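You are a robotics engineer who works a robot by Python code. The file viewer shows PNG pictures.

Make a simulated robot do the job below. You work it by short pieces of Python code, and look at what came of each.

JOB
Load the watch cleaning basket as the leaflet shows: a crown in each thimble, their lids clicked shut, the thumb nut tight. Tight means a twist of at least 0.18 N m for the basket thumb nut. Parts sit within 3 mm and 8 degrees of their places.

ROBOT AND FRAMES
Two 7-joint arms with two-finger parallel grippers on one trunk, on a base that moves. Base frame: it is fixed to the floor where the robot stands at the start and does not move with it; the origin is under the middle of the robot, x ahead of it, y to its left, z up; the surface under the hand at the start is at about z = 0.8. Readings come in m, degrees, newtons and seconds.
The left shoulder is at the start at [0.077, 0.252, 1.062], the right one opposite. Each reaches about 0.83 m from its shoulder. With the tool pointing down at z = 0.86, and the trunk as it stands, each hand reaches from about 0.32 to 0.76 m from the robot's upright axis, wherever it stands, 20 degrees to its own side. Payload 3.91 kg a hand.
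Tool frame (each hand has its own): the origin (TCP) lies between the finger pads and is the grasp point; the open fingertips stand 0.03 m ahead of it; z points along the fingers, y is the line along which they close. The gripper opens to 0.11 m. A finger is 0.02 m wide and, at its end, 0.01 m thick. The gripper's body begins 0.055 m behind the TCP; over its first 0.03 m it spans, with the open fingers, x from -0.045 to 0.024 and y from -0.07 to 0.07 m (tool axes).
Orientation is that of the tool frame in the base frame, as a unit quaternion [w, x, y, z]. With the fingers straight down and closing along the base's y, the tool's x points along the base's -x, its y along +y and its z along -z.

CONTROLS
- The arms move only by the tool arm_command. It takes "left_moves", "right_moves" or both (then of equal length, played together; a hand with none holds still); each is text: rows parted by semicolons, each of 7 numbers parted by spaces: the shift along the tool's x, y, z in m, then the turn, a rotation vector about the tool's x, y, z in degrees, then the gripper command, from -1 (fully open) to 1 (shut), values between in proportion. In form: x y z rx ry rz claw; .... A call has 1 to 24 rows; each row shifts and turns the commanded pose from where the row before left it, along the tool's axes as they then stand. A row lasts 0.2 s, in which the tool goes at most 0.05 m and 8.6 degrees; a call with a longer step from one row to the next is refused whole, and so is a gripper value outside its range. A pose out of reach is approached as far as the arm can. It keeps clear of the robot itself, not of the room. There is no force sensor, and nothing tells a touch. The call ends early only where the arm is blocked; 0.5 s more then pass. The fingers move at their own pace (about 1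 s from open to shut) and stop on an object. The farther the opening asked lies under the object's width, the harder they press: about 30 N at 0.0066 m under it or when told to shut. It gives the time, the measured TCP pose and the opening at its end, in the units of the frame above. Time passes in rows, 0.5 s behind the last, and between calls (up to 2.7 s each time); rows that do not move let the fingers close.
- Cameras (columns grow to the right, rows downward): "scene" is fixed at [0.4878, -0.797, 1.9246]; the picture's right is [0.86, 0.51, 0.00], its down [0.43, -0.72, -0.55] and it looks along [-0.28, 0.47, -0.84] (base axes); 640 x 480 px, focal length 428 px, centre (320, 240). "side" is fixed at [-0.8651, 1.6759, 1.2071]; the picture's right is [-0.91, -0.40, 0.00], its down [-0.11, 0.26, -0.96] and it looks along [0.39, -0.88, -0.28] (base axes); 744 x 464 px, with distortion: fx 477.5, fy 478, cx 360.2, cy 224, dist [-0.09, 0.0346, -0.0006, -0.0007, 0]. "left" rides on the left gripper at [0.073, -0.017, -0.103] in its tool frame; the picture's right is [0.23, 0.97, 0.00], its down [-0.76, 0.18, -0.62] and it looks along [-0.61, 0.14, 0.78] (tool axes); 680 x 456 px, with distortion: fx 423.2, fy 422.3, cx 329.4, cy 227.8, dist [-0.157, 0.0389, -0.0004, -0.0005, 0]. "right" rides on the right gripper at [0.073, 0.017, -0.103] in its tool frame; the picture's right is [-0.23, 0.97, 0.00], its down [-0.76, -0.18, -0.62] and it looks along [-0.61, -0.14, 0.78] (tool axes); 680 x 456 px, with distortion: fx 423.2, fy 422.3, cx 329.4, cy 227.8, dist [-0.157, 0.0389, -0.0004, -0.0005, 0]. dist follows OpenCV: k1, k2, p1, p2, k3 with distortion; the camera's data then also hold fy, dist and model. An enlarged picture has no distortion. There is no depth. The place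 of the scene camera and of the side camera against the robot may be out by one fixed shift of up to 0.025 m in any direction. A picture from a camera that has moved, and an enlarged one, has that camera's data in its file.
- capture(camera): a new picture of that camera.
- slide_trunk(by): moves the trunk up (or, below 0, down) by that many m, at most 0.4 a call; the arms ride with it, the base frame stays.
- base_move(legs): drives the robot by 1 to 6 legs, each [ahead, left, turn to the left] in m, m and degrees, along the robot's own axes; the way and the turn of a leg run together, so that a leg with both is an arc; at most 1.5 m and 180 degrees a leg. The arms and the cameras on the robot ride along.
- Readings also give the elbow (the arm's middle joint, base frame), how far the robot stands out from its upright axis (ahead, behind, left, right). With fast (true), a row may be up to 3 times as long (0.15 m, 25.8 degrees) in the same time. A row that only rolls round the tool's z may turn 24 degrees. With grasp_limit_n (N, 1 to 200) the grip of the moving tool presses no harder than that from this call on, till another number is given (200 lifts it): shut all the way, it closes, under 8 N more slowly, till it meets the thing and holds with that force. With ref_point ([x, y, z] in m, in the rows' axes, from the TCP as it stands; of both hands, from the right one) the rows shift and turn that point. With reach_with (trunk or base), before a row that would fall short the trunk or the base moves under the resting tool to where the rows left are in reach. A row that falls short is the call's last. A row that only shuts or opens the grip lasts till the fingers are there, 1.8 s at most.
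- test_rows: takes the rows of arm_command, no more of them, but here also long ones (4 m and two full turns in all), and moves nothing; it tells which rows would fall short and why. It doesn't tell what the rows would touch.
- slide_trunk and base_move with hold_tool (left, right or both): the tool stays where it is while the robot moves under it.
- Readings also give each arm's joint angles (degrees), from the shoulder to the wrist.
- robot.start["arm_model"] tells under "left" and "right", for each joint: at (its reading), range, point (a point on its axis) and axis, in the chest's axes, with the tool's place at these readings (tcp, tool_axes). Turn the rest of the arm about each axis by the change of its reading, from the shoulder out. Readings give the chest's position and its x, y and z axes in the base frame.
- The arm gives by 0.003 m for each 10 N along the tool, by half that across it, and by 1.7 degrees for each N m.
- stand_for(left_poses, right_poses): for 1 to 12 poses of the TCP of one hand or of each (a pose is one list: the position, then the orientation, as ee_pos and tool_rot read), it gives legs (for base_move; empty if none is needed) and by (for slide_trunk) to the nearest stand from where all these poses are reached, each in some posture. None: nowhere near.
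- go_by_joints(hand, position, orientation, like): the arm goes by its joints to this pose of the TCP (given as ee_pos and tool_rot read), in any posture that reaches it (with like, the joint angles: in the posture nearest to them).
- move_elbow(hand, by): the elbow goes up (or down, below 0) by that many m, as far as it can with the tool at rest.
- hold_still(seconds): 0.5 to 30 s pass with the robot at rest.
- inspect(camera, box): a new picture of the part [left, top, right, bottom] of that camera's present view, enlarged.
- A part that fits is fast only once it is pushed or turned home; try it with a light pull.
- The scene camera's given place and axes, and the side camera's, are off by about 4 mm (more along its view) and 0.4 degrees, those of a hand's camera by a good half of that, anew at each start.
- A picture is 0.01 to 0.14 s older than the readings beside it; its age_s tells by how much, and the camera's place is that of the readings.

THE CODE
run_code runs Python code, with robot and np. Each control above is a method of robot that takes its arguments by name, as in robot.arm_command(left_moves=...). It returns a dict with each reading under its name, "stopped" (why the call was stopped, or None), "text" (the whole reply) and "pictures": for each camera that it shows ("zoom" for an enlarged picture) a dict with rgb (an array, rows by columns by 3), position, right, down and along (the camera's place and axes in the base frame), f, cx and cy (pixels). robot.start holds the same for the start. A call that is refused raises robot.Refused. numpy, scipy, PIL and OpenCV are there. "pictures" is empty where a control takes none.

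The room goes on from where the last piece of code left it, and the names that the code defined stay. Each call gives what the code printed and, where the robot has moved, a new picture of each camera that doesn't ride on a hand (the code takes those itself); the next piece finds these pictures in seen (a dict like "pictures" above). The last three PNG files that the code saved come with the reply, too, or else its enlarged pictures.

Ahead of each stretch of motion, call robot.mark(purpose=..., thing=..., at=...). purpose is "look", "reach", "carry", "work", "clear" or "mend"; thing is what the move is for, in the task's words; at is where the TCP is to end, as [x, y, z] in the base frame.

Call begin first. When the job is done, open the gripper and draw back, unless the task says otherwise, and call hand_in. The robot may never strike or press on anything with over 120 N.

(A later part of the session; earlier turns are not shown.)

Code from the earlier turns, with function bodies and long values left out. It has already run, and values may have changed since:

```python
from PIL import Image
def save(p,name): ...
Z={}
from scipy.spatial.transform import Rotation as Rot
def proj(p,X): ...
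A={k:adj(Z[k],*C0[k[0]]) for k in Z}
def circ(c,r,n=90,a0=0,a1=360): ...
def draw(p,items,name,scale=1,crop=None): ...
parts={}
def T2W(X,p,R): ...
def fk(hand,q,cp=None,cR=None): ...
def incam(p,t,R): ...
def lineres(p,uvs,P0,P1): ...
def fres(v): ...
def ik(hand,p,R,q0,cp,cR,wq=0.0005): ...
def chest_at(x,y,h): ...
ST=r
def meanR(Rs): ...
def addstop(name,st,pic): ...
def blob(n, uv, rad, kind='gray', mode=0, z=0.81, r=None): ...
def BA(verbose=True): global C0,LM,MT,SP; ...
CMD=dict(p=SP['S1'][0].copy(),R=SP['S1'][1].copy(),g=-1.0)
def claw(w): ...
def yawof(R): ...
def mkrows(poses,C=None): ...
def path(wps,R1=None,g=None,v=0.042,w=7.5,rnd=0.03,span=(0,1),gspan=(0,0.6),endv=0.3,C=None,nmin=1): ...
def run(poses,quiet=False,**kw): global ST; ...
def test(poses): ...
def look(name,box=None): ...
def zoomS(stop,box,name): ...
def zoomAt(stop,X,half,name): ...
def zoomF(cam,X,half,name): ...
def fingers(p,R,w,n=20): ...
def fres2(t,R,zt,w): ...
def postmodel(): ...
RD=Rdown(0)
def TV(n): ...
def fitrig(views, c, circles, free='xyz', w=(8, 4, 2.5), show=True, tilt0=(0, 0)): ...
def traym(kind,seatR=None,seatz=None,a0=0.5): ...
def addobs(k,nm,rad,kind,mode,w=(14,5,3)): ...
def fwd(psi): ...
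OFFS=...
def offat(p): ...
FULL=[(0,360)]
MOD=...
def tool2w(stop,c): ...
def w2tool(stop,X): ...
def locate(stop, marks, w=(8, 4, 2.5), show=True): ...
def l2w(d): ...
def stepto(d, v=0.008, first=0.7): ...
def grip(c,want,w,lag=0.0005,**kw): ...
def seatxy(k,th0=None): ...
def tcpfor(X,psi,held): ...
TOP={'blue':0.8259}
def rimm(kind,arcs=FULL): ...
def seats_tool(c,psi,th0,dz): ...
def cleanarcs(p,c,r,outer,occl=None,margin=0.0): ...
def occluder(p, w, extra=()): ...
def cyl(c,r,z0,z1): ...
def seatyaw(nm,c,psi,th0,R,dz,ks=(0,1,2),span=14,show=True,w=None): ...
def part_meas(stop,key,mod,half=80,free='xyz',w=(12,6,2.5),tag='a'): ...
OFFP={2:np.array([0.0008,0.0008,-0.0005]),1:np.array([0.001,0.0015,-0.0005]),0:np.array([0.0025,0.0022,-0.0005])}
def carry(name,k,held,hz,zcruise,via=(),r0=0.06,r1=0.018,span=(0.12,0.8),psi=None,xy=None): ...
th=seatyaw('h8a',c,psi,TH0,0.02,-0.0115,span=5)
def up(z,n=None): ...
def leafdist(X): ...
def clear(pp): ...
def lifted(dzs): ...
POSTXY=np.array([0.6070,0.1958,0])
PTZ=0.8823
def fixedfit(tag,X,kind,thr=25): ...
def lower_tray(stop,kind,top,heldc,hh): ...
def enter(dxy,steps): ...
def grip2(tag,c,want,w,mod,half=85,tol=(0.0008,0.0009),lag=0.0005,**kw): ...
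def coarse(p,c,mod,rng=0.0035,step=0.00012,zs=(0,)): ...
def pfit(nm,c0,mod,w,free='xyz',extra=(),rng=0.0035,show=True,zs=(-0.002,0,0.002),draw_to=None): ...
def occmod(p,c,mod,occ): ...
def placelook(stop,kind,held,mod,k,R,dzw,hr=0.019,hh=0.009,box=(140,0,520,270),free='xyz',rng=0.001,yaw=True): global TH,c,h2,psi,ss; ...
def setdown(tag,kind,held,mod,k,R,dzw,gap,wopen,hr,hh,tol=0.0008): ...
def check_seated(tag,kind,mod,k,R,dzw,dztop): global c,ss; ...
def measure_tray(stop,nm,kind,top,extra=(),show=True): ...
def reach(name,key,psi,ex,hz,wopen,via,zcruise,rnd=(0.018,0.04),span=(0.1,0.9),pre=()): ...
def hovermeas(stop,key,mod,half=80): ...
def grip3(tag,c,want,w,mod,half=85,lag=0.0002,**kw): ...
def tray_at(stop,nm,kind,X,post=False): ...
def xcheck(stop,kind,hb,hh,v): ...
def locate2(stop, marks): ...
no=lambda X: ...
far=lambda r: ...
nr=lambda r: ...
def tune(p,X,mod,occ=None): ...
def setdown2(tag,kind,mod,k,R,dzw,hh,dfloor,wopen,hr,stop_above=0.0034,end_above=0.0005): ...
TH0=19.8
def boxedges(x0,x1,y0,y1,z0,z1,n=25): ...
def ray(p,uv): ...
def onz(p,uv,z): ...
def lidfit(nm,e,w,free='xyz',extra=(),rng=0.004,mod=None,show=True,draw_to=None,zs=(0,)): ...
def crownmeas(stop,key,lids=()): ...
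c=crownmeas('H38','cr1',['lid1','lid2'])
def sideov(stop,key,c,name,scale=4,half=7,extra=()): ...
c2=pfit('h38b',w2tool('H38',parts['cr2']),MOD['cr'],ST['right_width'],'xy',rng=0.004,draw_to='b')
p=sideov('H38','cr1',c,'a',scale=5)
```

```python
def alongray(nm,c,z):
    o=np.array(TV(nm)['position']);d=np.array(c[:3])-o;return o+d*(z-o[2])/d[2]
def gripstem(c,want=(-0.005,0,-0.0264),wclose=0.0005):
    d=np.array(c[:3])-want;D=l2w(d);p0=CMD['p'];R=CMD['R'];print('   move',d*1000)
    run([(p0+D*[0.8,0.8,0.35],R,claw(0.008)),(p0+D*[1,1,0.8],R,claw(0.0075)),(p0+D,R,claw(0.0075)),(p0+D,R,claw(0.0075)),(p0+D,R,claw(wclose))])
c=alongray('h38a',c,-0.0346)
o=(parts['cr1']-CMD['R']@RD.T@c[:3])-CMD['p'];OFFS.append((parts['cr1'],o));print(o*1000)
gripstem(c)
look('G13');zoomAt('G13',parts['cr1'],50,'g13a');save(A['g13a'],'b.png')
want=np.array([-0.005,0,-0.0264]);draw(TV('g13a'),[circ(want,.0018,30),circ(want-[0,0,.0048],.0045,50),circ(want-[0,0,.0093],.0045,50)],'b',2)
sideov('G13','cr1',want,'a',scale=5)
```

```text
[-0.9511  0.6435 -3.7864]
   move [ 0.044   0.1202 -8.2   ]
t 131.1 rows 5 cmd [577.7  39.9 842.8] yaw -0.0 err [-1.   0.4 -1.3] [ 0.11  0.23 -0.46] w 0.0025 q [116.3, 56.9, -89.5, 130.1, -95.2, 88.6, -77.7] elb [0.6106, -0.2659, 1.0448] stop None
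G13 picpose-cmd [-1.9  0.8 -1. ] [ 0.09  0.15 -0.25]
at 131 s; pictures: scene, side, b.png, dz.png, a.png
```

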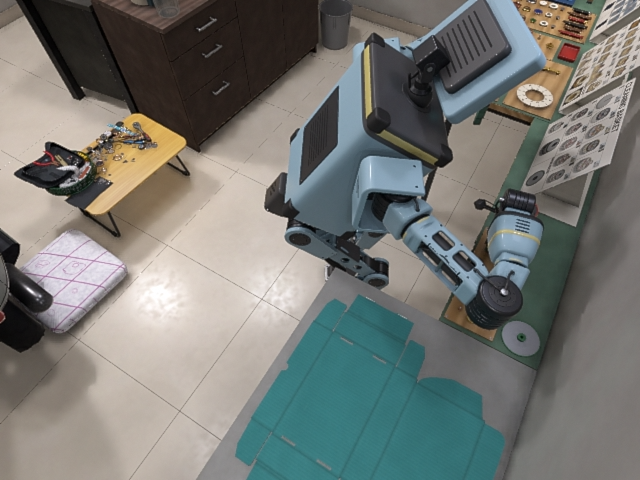

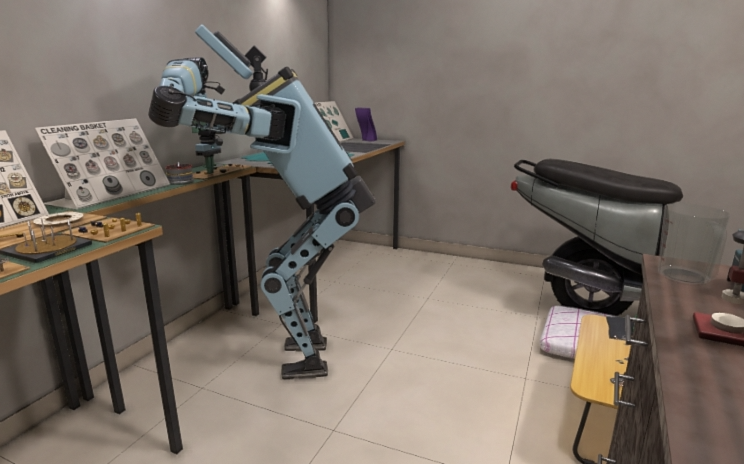

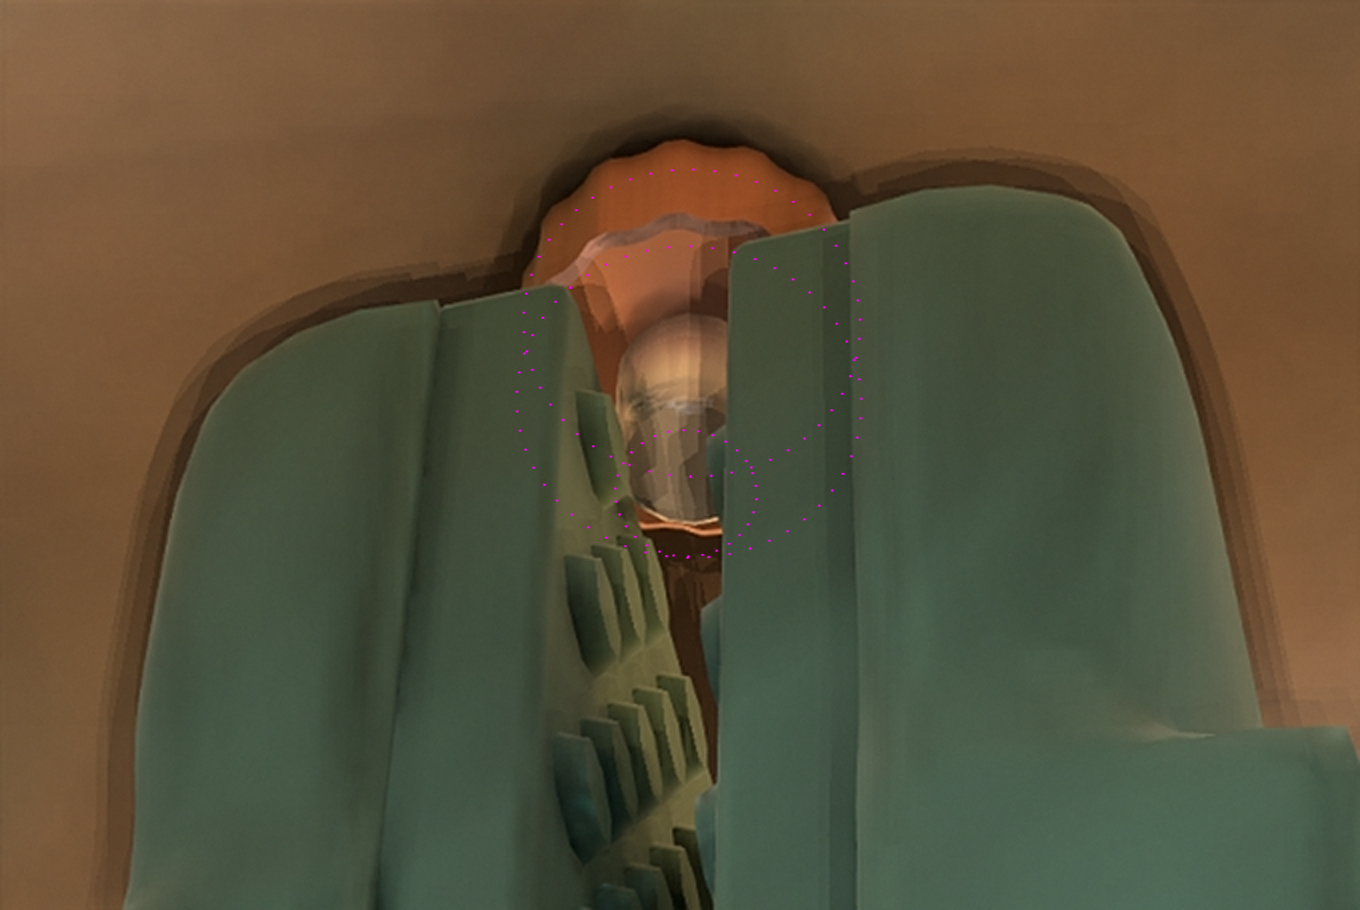

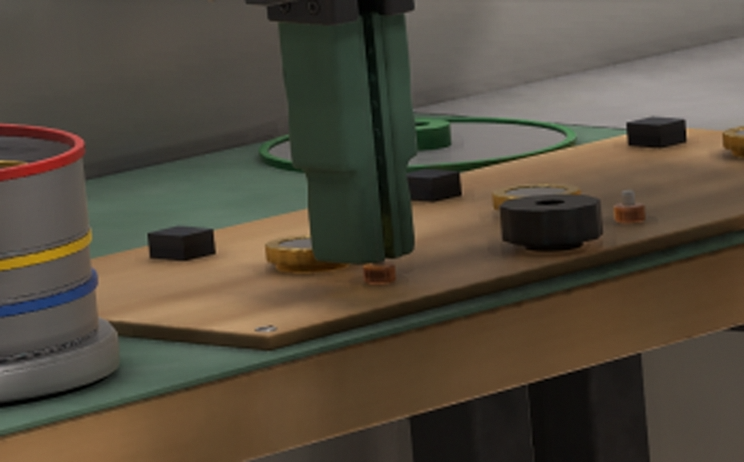

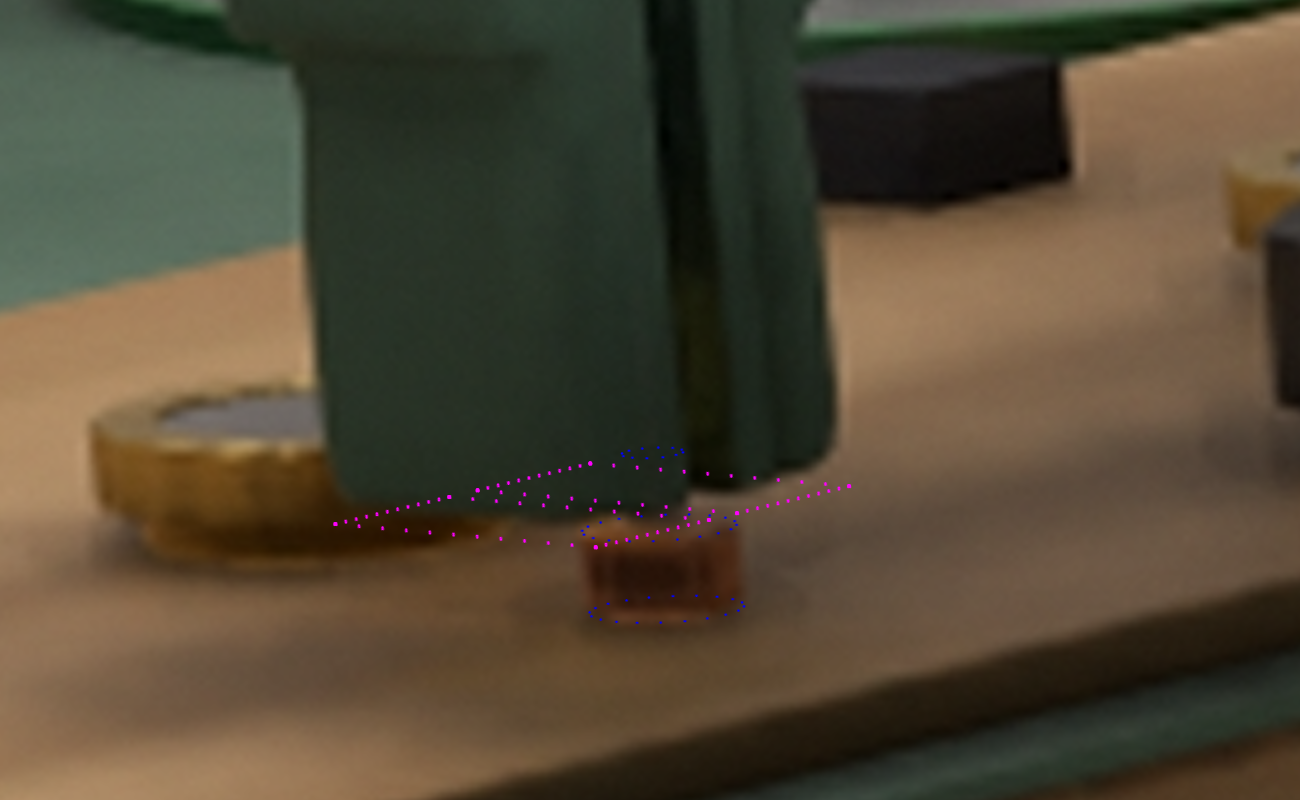

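```python
EXC=-0.0053
tg=tcpfor(seatxy(0),20.2,[EXC,0,0])+[0,0,0.887]
robot.mark(purpose='carry',thing='crown 1',at=[float(x) for x in tg])
run(lifted((0.004,0.012))[0])
look('G13b');box=None
zoomAt('G13b',tool2w('G13b',w2tool('G13',parts['cr1'])),50,'g13b')
print([Z[n][k] for n in('g13a','g13b') for k in('f','cx','cy')])
M=Image.new('RGB',(1360,456))
for i,n in enumerate(['g13a','g13b']): M.paste(Image.fromarray(np.asarray(Z[n]['rgb']).astype(np.uint8)),(i*680,0))
M.save('a.png')
zoomF('side',parts['cr1']+[0,0,0.012],12,'dz')
```

```text
t 131.9 rows 2 cmd [577.7  39.9 854.8] yaw -0.0 err [ 0.1  1.9 -0.4] [ 0.23  0.23 -0.46] w 0.0025 q [117.5, 56.9, -88.3, 130.1, -93.2, 89.8, -77.8] elb [0.6096, -0.2671, 1.0461] stop None
G13b picpose-cmd [-0.1  2.  -0.6] [ 0.13  0.09 -0.33]
[2810.1, 410.1, 754.3, 2810.1, 410.1, 754.3]
at 132 s; pictures: scene, side, g13b.png, a.png, dz.png
```

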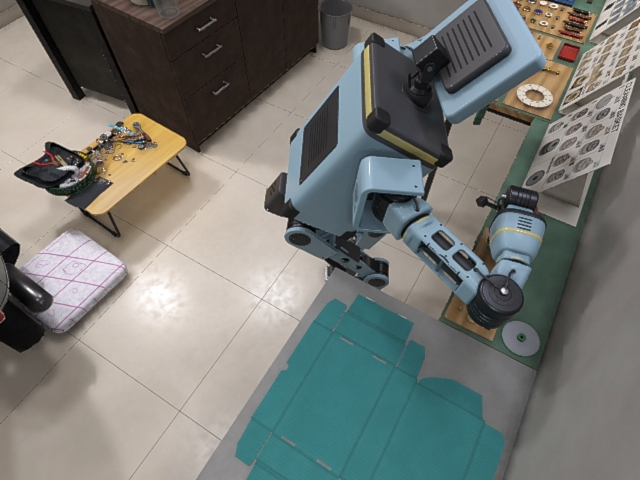

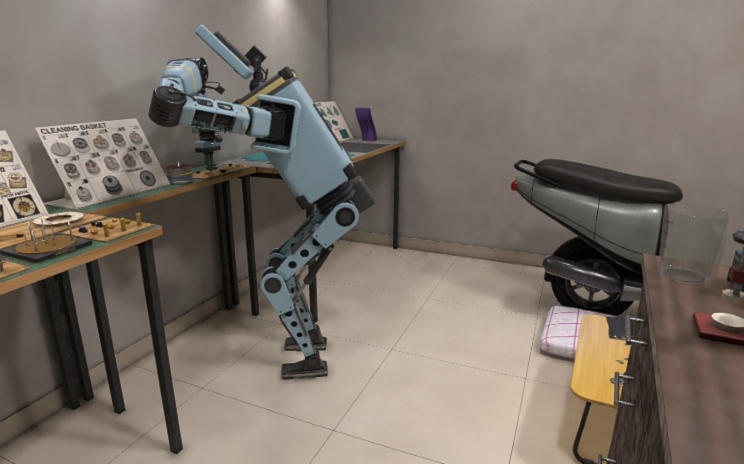

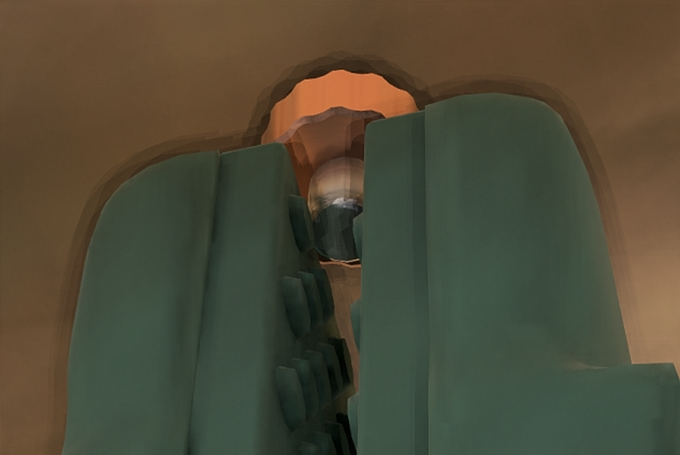

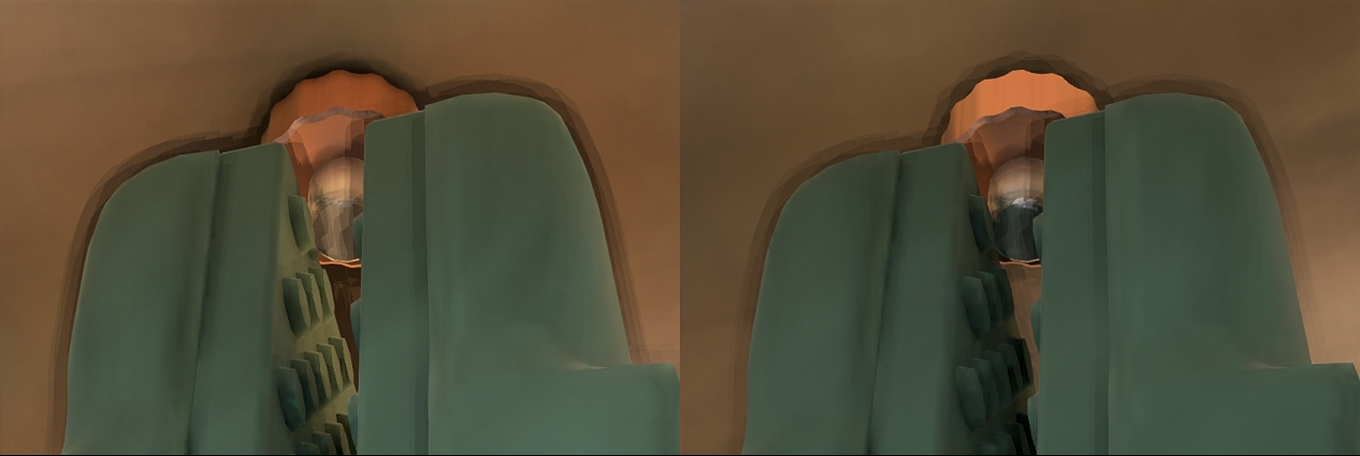

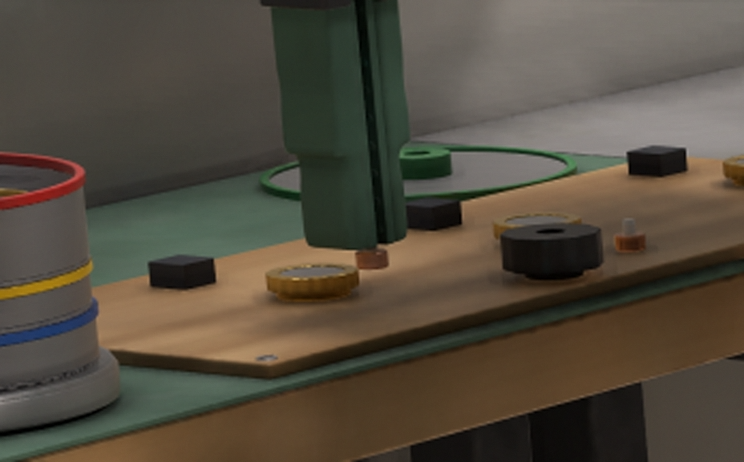

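```python
TOFF={k:Rot.from_euler('z',20.2,degrees=True).apply(np.array(v)/1000) for k,v in {0:(-0.97,-0.63,0),1:(0.83,-0.18,0),2:(-0.26,-0.39,0)}.items()}
def thxy(k): return seatxy(k)+TOFF[k]
def thlook(stop,k,extra=(),half=85,fit=True):
    global c,th
    look(stop);nm=stop.lower()+'a';zoomS(stop,[140,0,520,270],nm);w=ST['right_width'];psi=yawof(CMD['R'])
    c,_=measure_tray(stop,nm,'red',TOP['red'],list(extra))
    s=seats_tool(c,psi,TH0,-0.008)[k]+Rot.from_euler('z',-psi,degrees=True).apply(TOFF[k])
    n2=stop.lower()+'b';zoomAt(stop,tool2w(stop,s),half,n2);th=s
    if fit:
        try:
            th=pfit(n2,s,MOD['th'],w,'xy',list(extra)+[cyl(c,.005,c[2],c[2]+PTZ-TOP['red'])],rng=0.0012)[:3]
        except Exception as ex: print('no thimble fit',ex)
    print('   thimble by tray',s*1000,'fit',th*1000)
    draw(TV(nm),[circ(c,.05197),circ(c,.008,40),circ(th-[0,0,.0003],.01305,60),circ(th-[0,0,.0003],.01136,60)],'a',2)
    return (POSTXY+[0,0,TOP['red']]-CMD['R']@RD.T@c[:3])-CMD['p']
held=np.array([-0.00505,0,-0.028])
carry('crown 1',0,held,0.8968,0.928,r0=0.06,r1=0.014,xy=thxy(0))
OFFP[0]=thlook('H39',0,[cyl(held,.005,held[2]-.0096,held[2])]);print(OFFP[0]*1000)
```

```text
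t 134.1 rows 9 cmd [636.8 204.3 897.7] yaw 20.2 err [ 0.4 -0.3  1.9] [ 0.02 -0.11 -0.16] w 0.0025 q [121.6, 28.2, -85.3, 95.4, -90.1, 94.5, -104.4] elb [0.638, -0.1024, 1.0617] stop None
H39 picpose-cmd [-0.   0.6  0.4] [ 0.11 -0.09 -0.02]
   rig [-31.88   1.48 -33.86] tilt/yaw [0. 0. 0.] n 86 med 0.25
   tray in world by readings [606.64 194.93 864.94]
   rig [ -3.68   0.47 -41.86] tilt/yaw [0. 0. 0.] n 118 med 0.50
   thimble by tray [ -3.8502   0.6499 -41.8623] fit [ -3.6766   0.4701 -41.8623]
[0.5823 1.1275 0.1342]
at 134 s; pictures: scene, side, h39a.png, h39b.png, a.png
```

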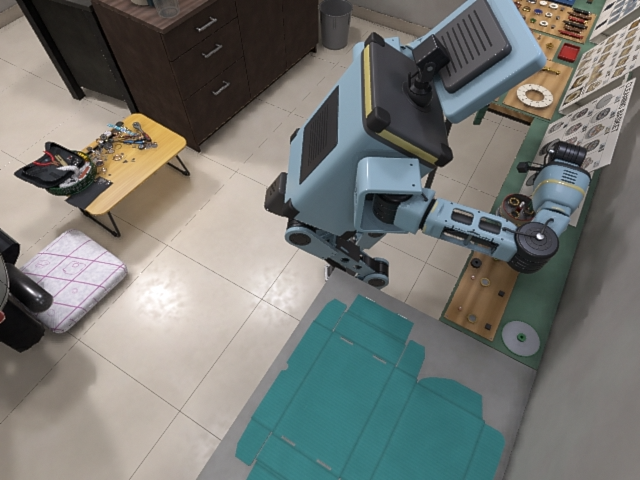

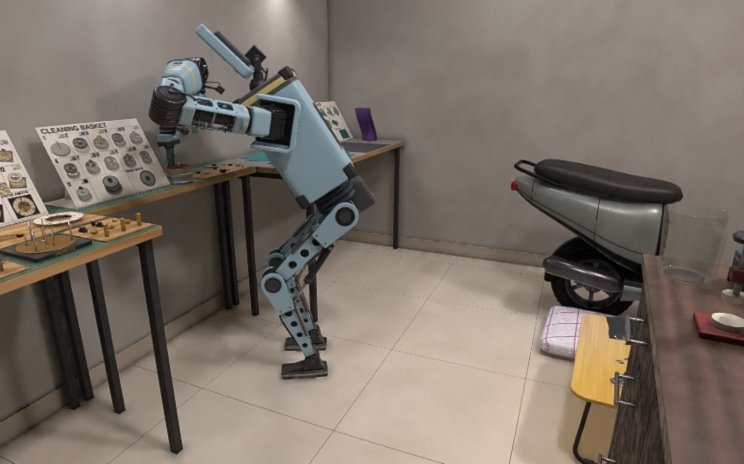

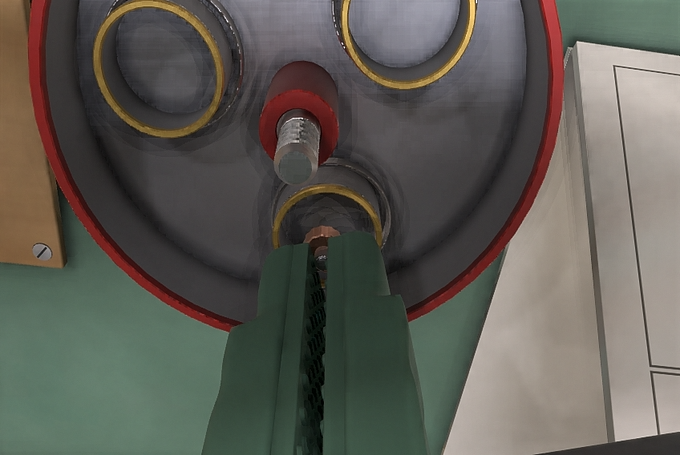

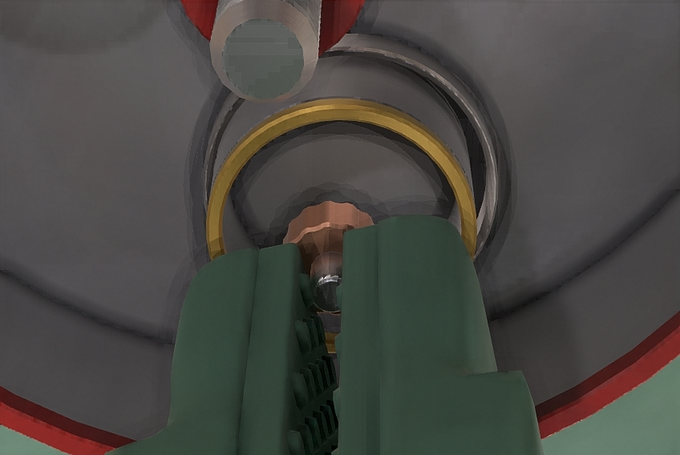

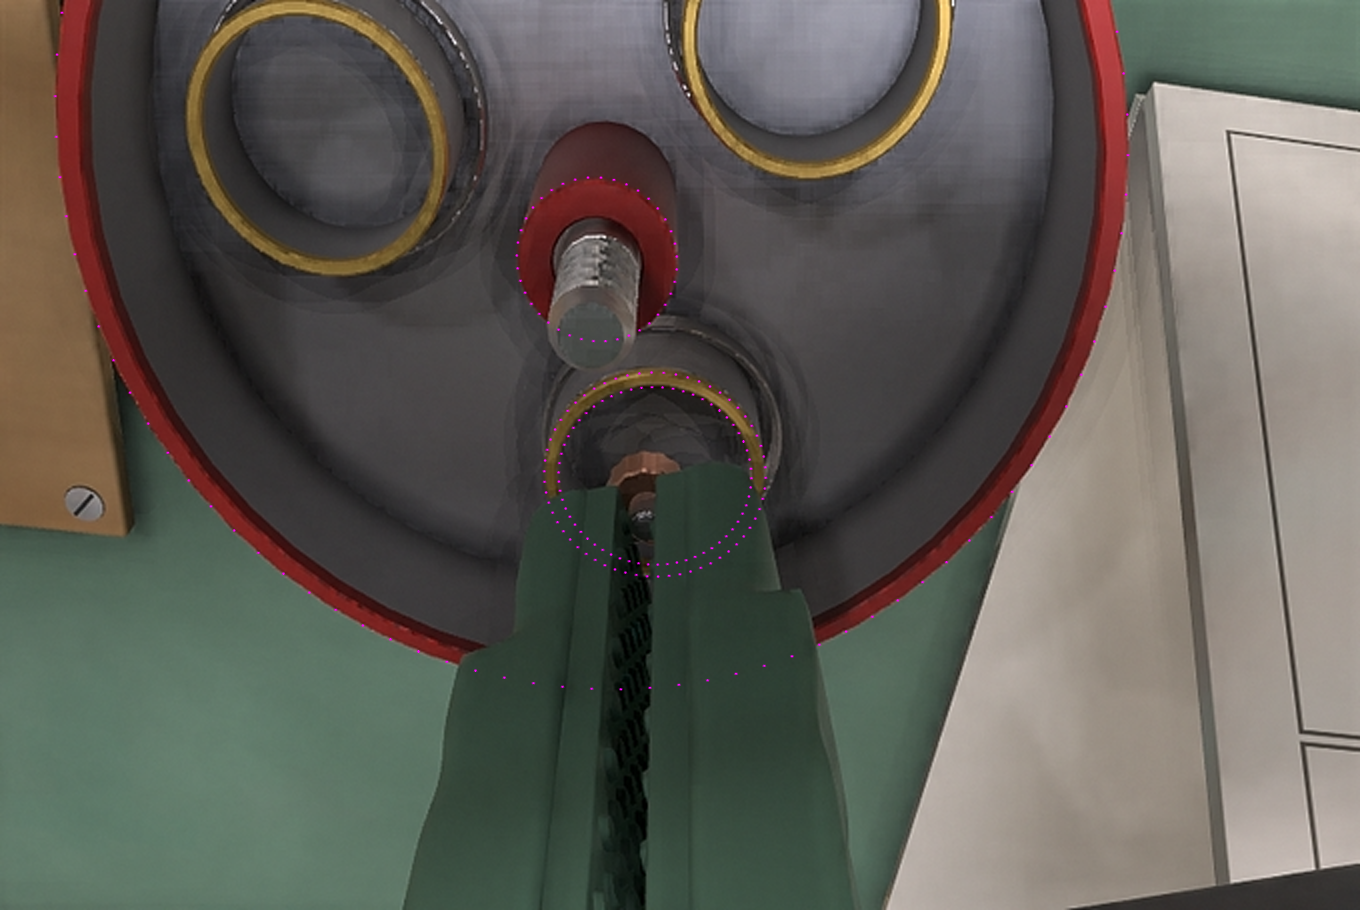

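```python
d=th-held;d[2]=th[2]+0.030+0.0009;print(d*1000)
run(stepto(d))
o=thlook('H40',0,[cyl(held,.005,held[2]-.0096,held[2])]);print(o*1000,(th-held)*1000)
```

```text
[  1.3734   0.4701 -10.9623]
t 135.0 rows 3 cmd [638.  205.2 886.8] yaw 20.2 err [-0.5  1.8  0.3] [ 0.02 -0.11 -0.16] w 0.0025 q [121.4, 28.0, -87.0, 95.2, -90.5, 92.7, -104.4] elb [0.6378, -0.0986, 1.0644] stop None
H40 picpose-cmd [-0.2  2.4 -0.2] [ 0.2  -0.23 -0.05]
   rig [-32.65  -0.18 -22.9 ] tilt/yaw [0. 0. 0.] n 79 med 0.24
   tray in world by readings [607.12 195.98 863.81]
   rig [ -4.5   -1.11 -30.9 ] tilt/yaw [0. 0. 0.] n 62 med 0.44
   thimble by tray [ -4.6231  -1.0136 -30.8972] fit [ -4.4965  -1.111  -30.8972]
[-0.3934  2.0401  0.1314] [ 0.5535 -1.111  -2.8972]
at 135 s; pictures: scene, side, h40a.png, h40b.png, a.png
```

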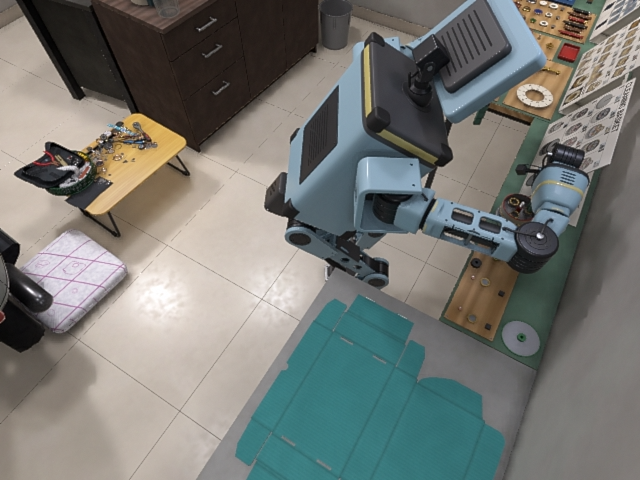

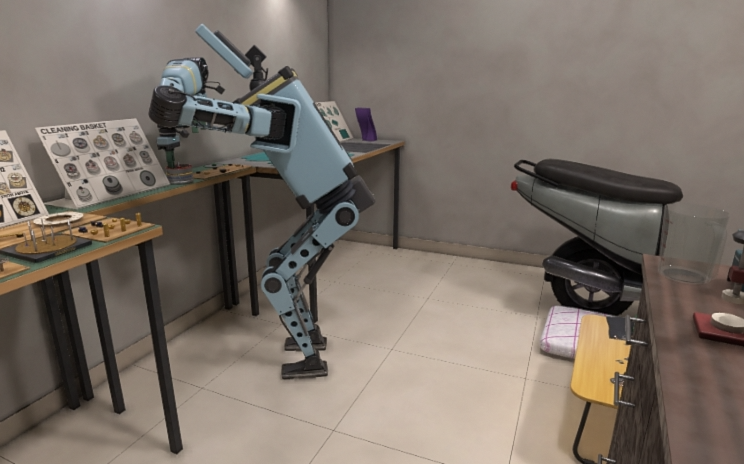

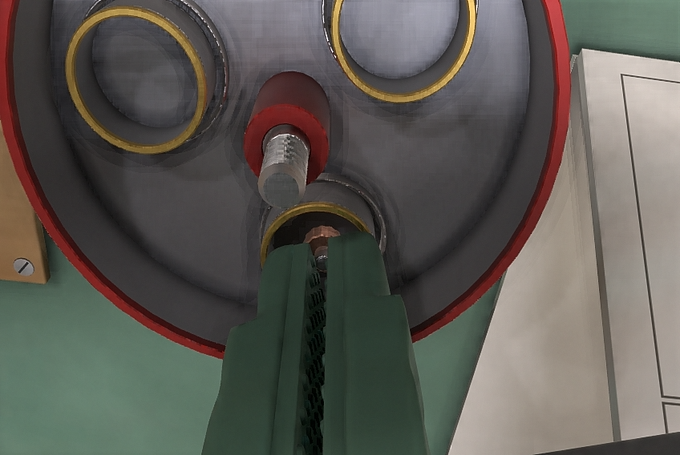

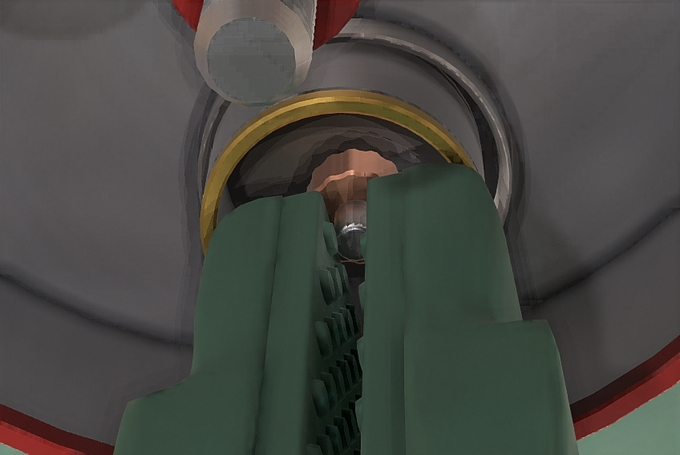

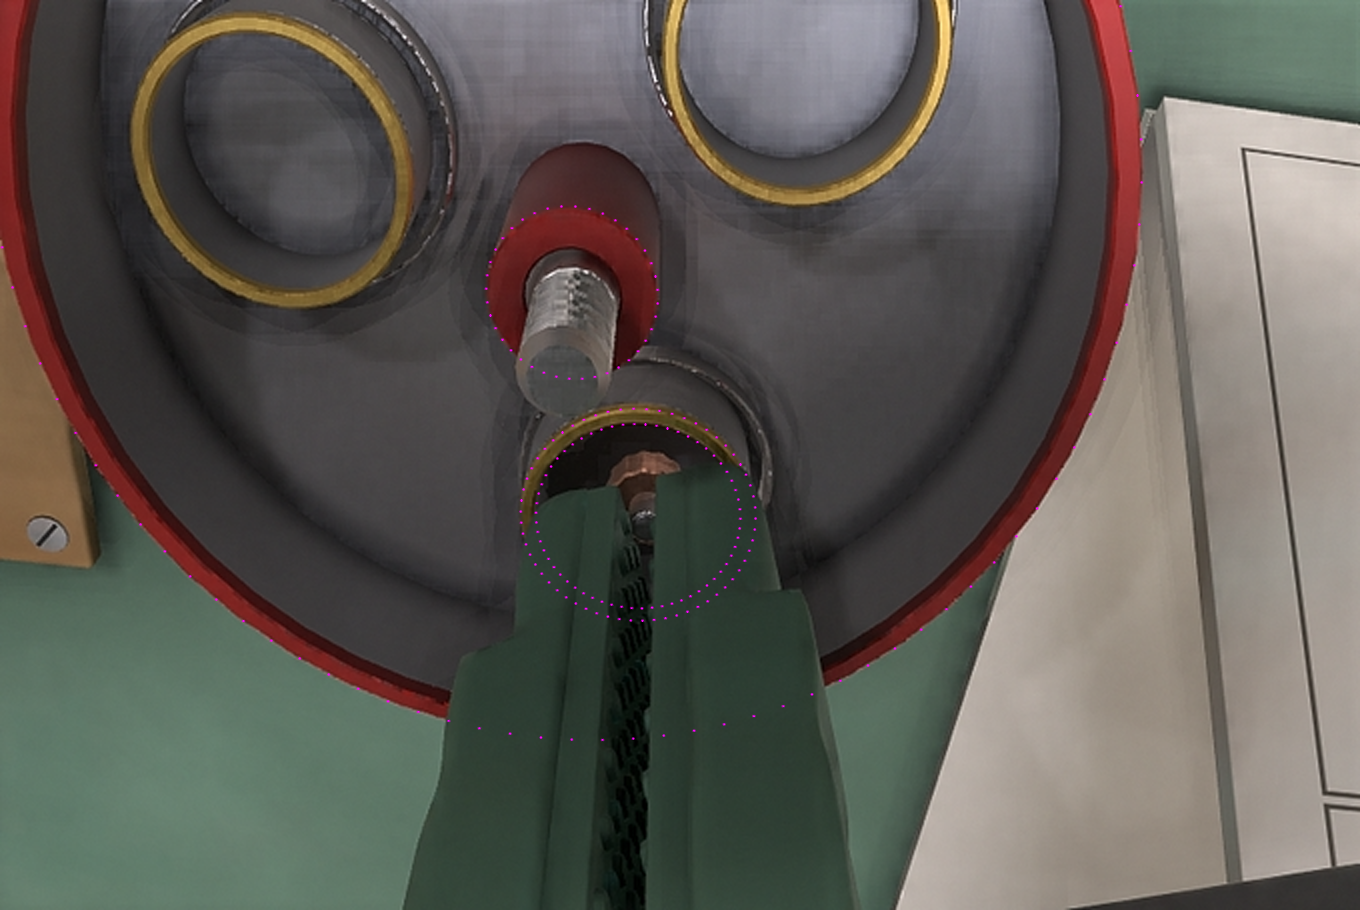

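```python
run([(CMD['p'],CMD['R'],claw(0.012))])
o=thlook('R11',0)
def crownin(stop,th,name):
    nm=stop.lower()+'c';e=th+[0,0,-0.0135+0.0096];zoomAt(stop,tool2w(stop,e),45,nm)
    try:
        v=pfit(nm,e,MOD['cr'][:1],ST['right_width'],'xy',rng=0.004)[:3];print('   crown-thimble',(v-e)*1000)
    except Exception as ex: print(ex);v=e
    draw(TV(nm),[circ(v,.0018,30),circ(v-[0,0,.0048],.0045,50),circ(v-[0,0,.0093],.0045,50),(circ(th,.01136),(0,255,255))],name,2);return v
v=crownin('R11',th,'b')
```

```text
t 135.6 rows 1 cmd [638.  205.2 886.8] yaw 20.2 err [-0.4  1.6  0.3] [-0.02  0.11 -0.05] w 0.0117 q [121.4, 28.0, -86.9, 95.0, -90.3, 92.8, -104.6] elb [0.6378, -0.0986, 1.0644] stop None
R11 picpose-cmd [-1.3  1.5  0.3] [-0.06  0.04  0.05]
   rig [-32.58   0.07 -23.  ] tilt/yaw [0. 0. 0.] n 74 med 0.25
   tray in world by readings [606.52 195.56 864.12]
   rig [ -4.47  -0.69 -31.  ] tilt/yaw [0. 0. 0.] n 100 med 0.44
   thimble by tray [ -4.5519  -0.763  -30.9999] fit [ -4.4741  -0.6934 -30.9999]
   rig [ -4.78   0.01 -34.9 ] tilt/yaw [0. 0. 0.] n 34 med 0.40
   crown-thimble [-0.3011  0.7062  0.    ]
at 136 s; pictures: scene, side, a.png, r11c.png, b.png
```

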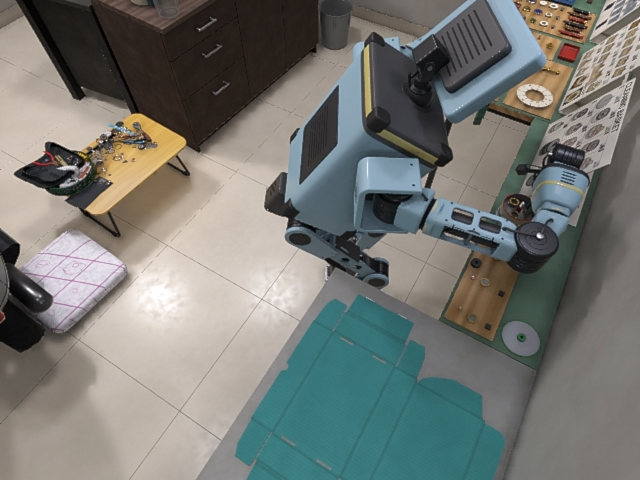

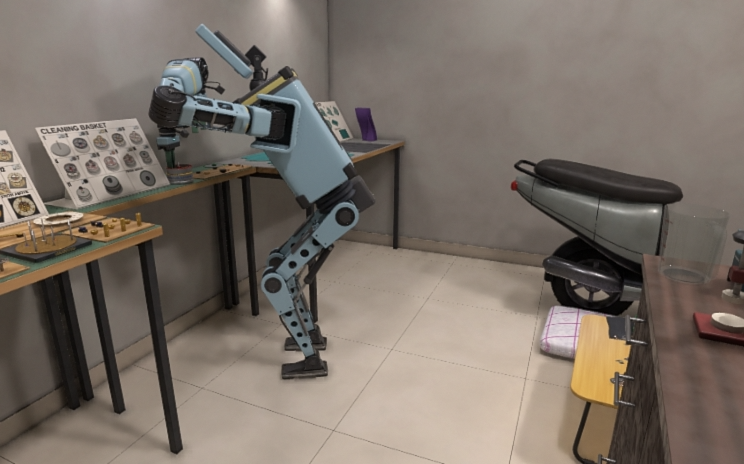

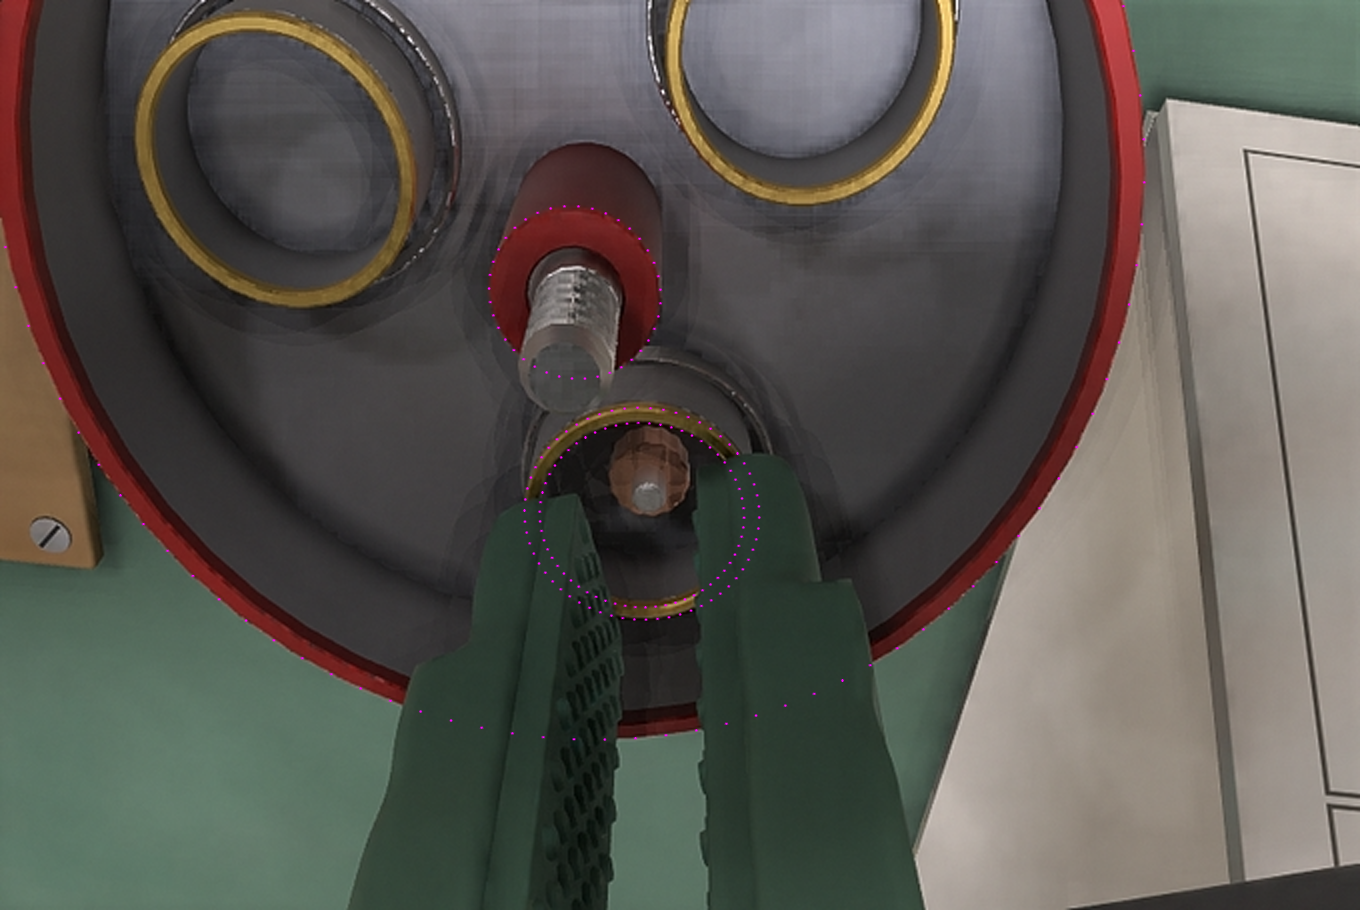

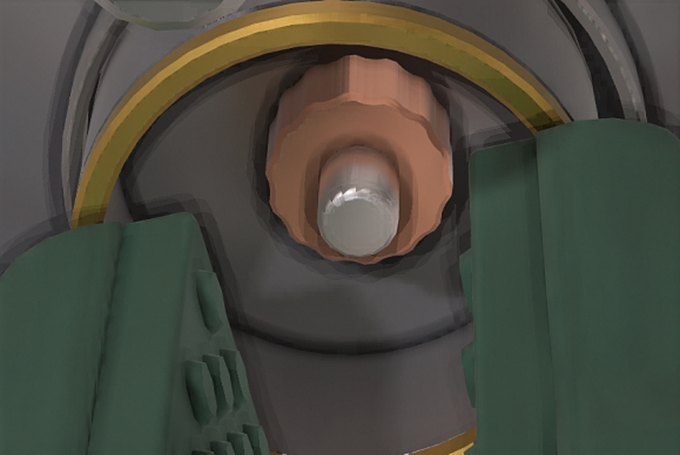

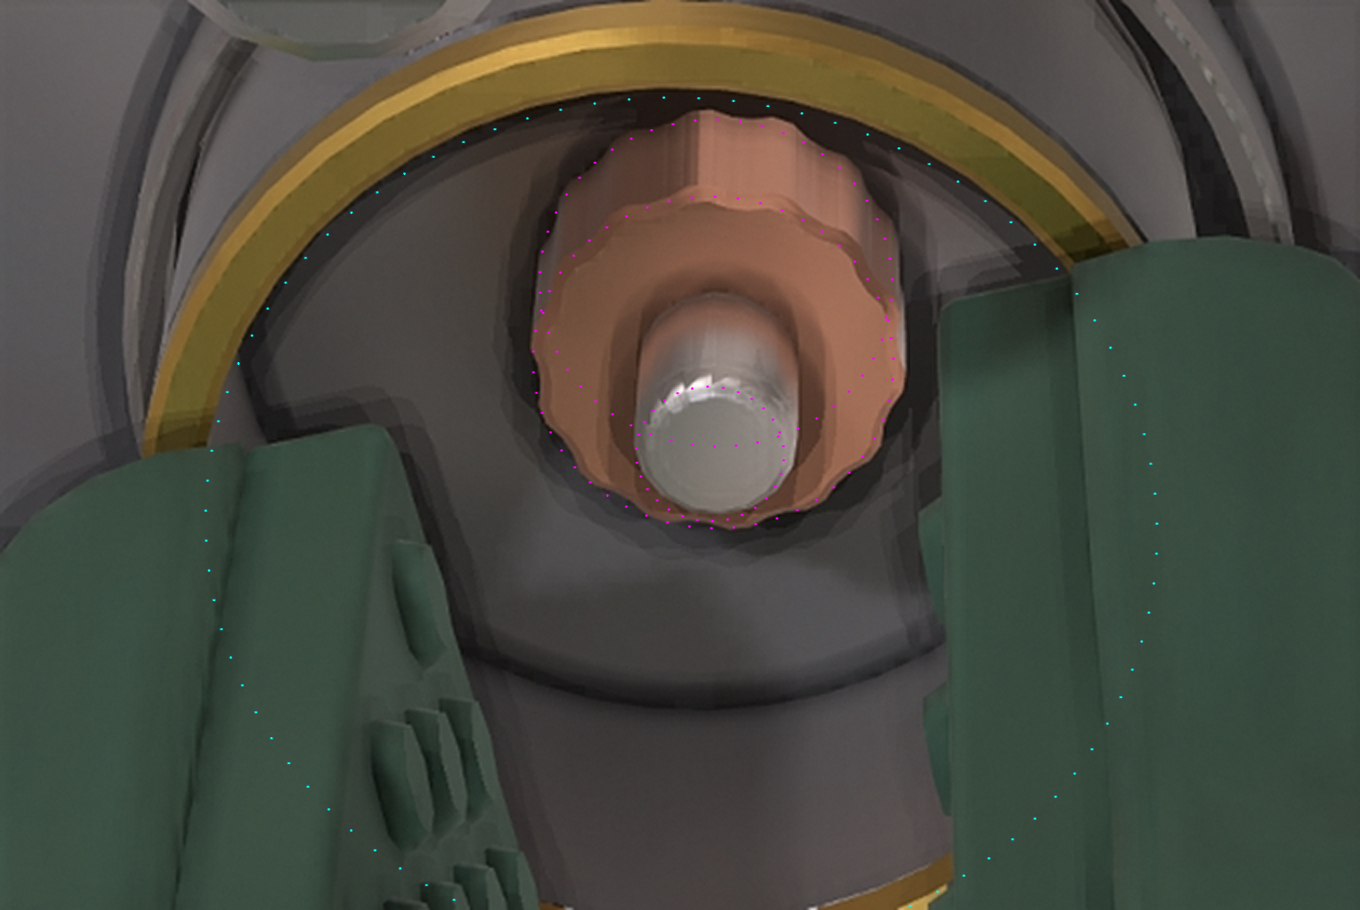

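```python
OFFS[-1]=(OFFS[-1][0],np.array([-0.0011,0.0007,-0.002]))
def crownmeas2(stop,key,lidkey=None,other=None):
    look(stop);w=ST['right_width'];nm=stop.lower()+'a';e=w2tool(stop,parts[key])
    zoomAt(stop,parts[key],50,nm);c=pfit(nm,e,MOD['cr'],w,'xy',rng=0.004,draw_to='b')
    print('   expected',e*1000,'found',c[:3]*1000)
    if lidkey:
        n2=stop.lower()+'l';zoomAt(stop,parts[lidkey],60,n2);el=w2tool(stop,parts[lidkey]);v=lidfit(n2,el,w);print('   lid-expected',(v[:3]-el)*1000)
    if other:
        n2=stop.lower()+'b';zoomAt(stop,parts[other],45,n2);c2=pfit(n2,w2tool(stop,parts[other]),MOD['cr'],w,'xy',rng=0.004)
        print('   dz by baseline',(1-np.linalg.norm((parts[other]-parts[key])[:2])/np.linalg.norm((c2-c)[:2]))*138)
    sideov(stop,key,c,'a',scale=5);return c
reach('crown 2','cr2',0,-0.005,0.8485,0.016,[up(0.926)],0.895,rnd=(0.016,0.05),span=(0.2,0.9))
c=crownmeas2('H41','cr2','lid3','cr3')
```

```text
t 138.3 rows 11 cmd [576.3 -75.2 850.4] yaw -0.0 err [-2.1 -2.8 -0.4] [-0.23 -0.23  0.11] w 0.0154 q [114.1, 81.4, -86.3, 140.2, -94.2, 88.2, -92.7] elb [0.5302, -0.3816, 1.0511] stop None
H41 picpose-cmd [-2.8 -1.3  0.1] [ 0.02 -0.14  0.18]
   rig [ -3.5    2.3  -37.67] tilt/yaw [0. 0. 0.] n 117 med 0.39
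   expected [ -4.2088   2.8214 -37.6674] found [ -3.4961   2.303  -37.6674]
   rig [  37.93 -120.63  -40.13] tilt/yaw [0. 0. 0.] n 181 med 1.21
   lid-expected [ 0.3689 -1.5413  0.493 ]
   rig [  -0.24 -108.67  -37.88] tilt/yaw [0. 0. 0.] n 129 med 0.23
   dz by baseline 0.532171024094549
at 138 s; pictures: scene, side, h41b.png, dz.png, a.png
```

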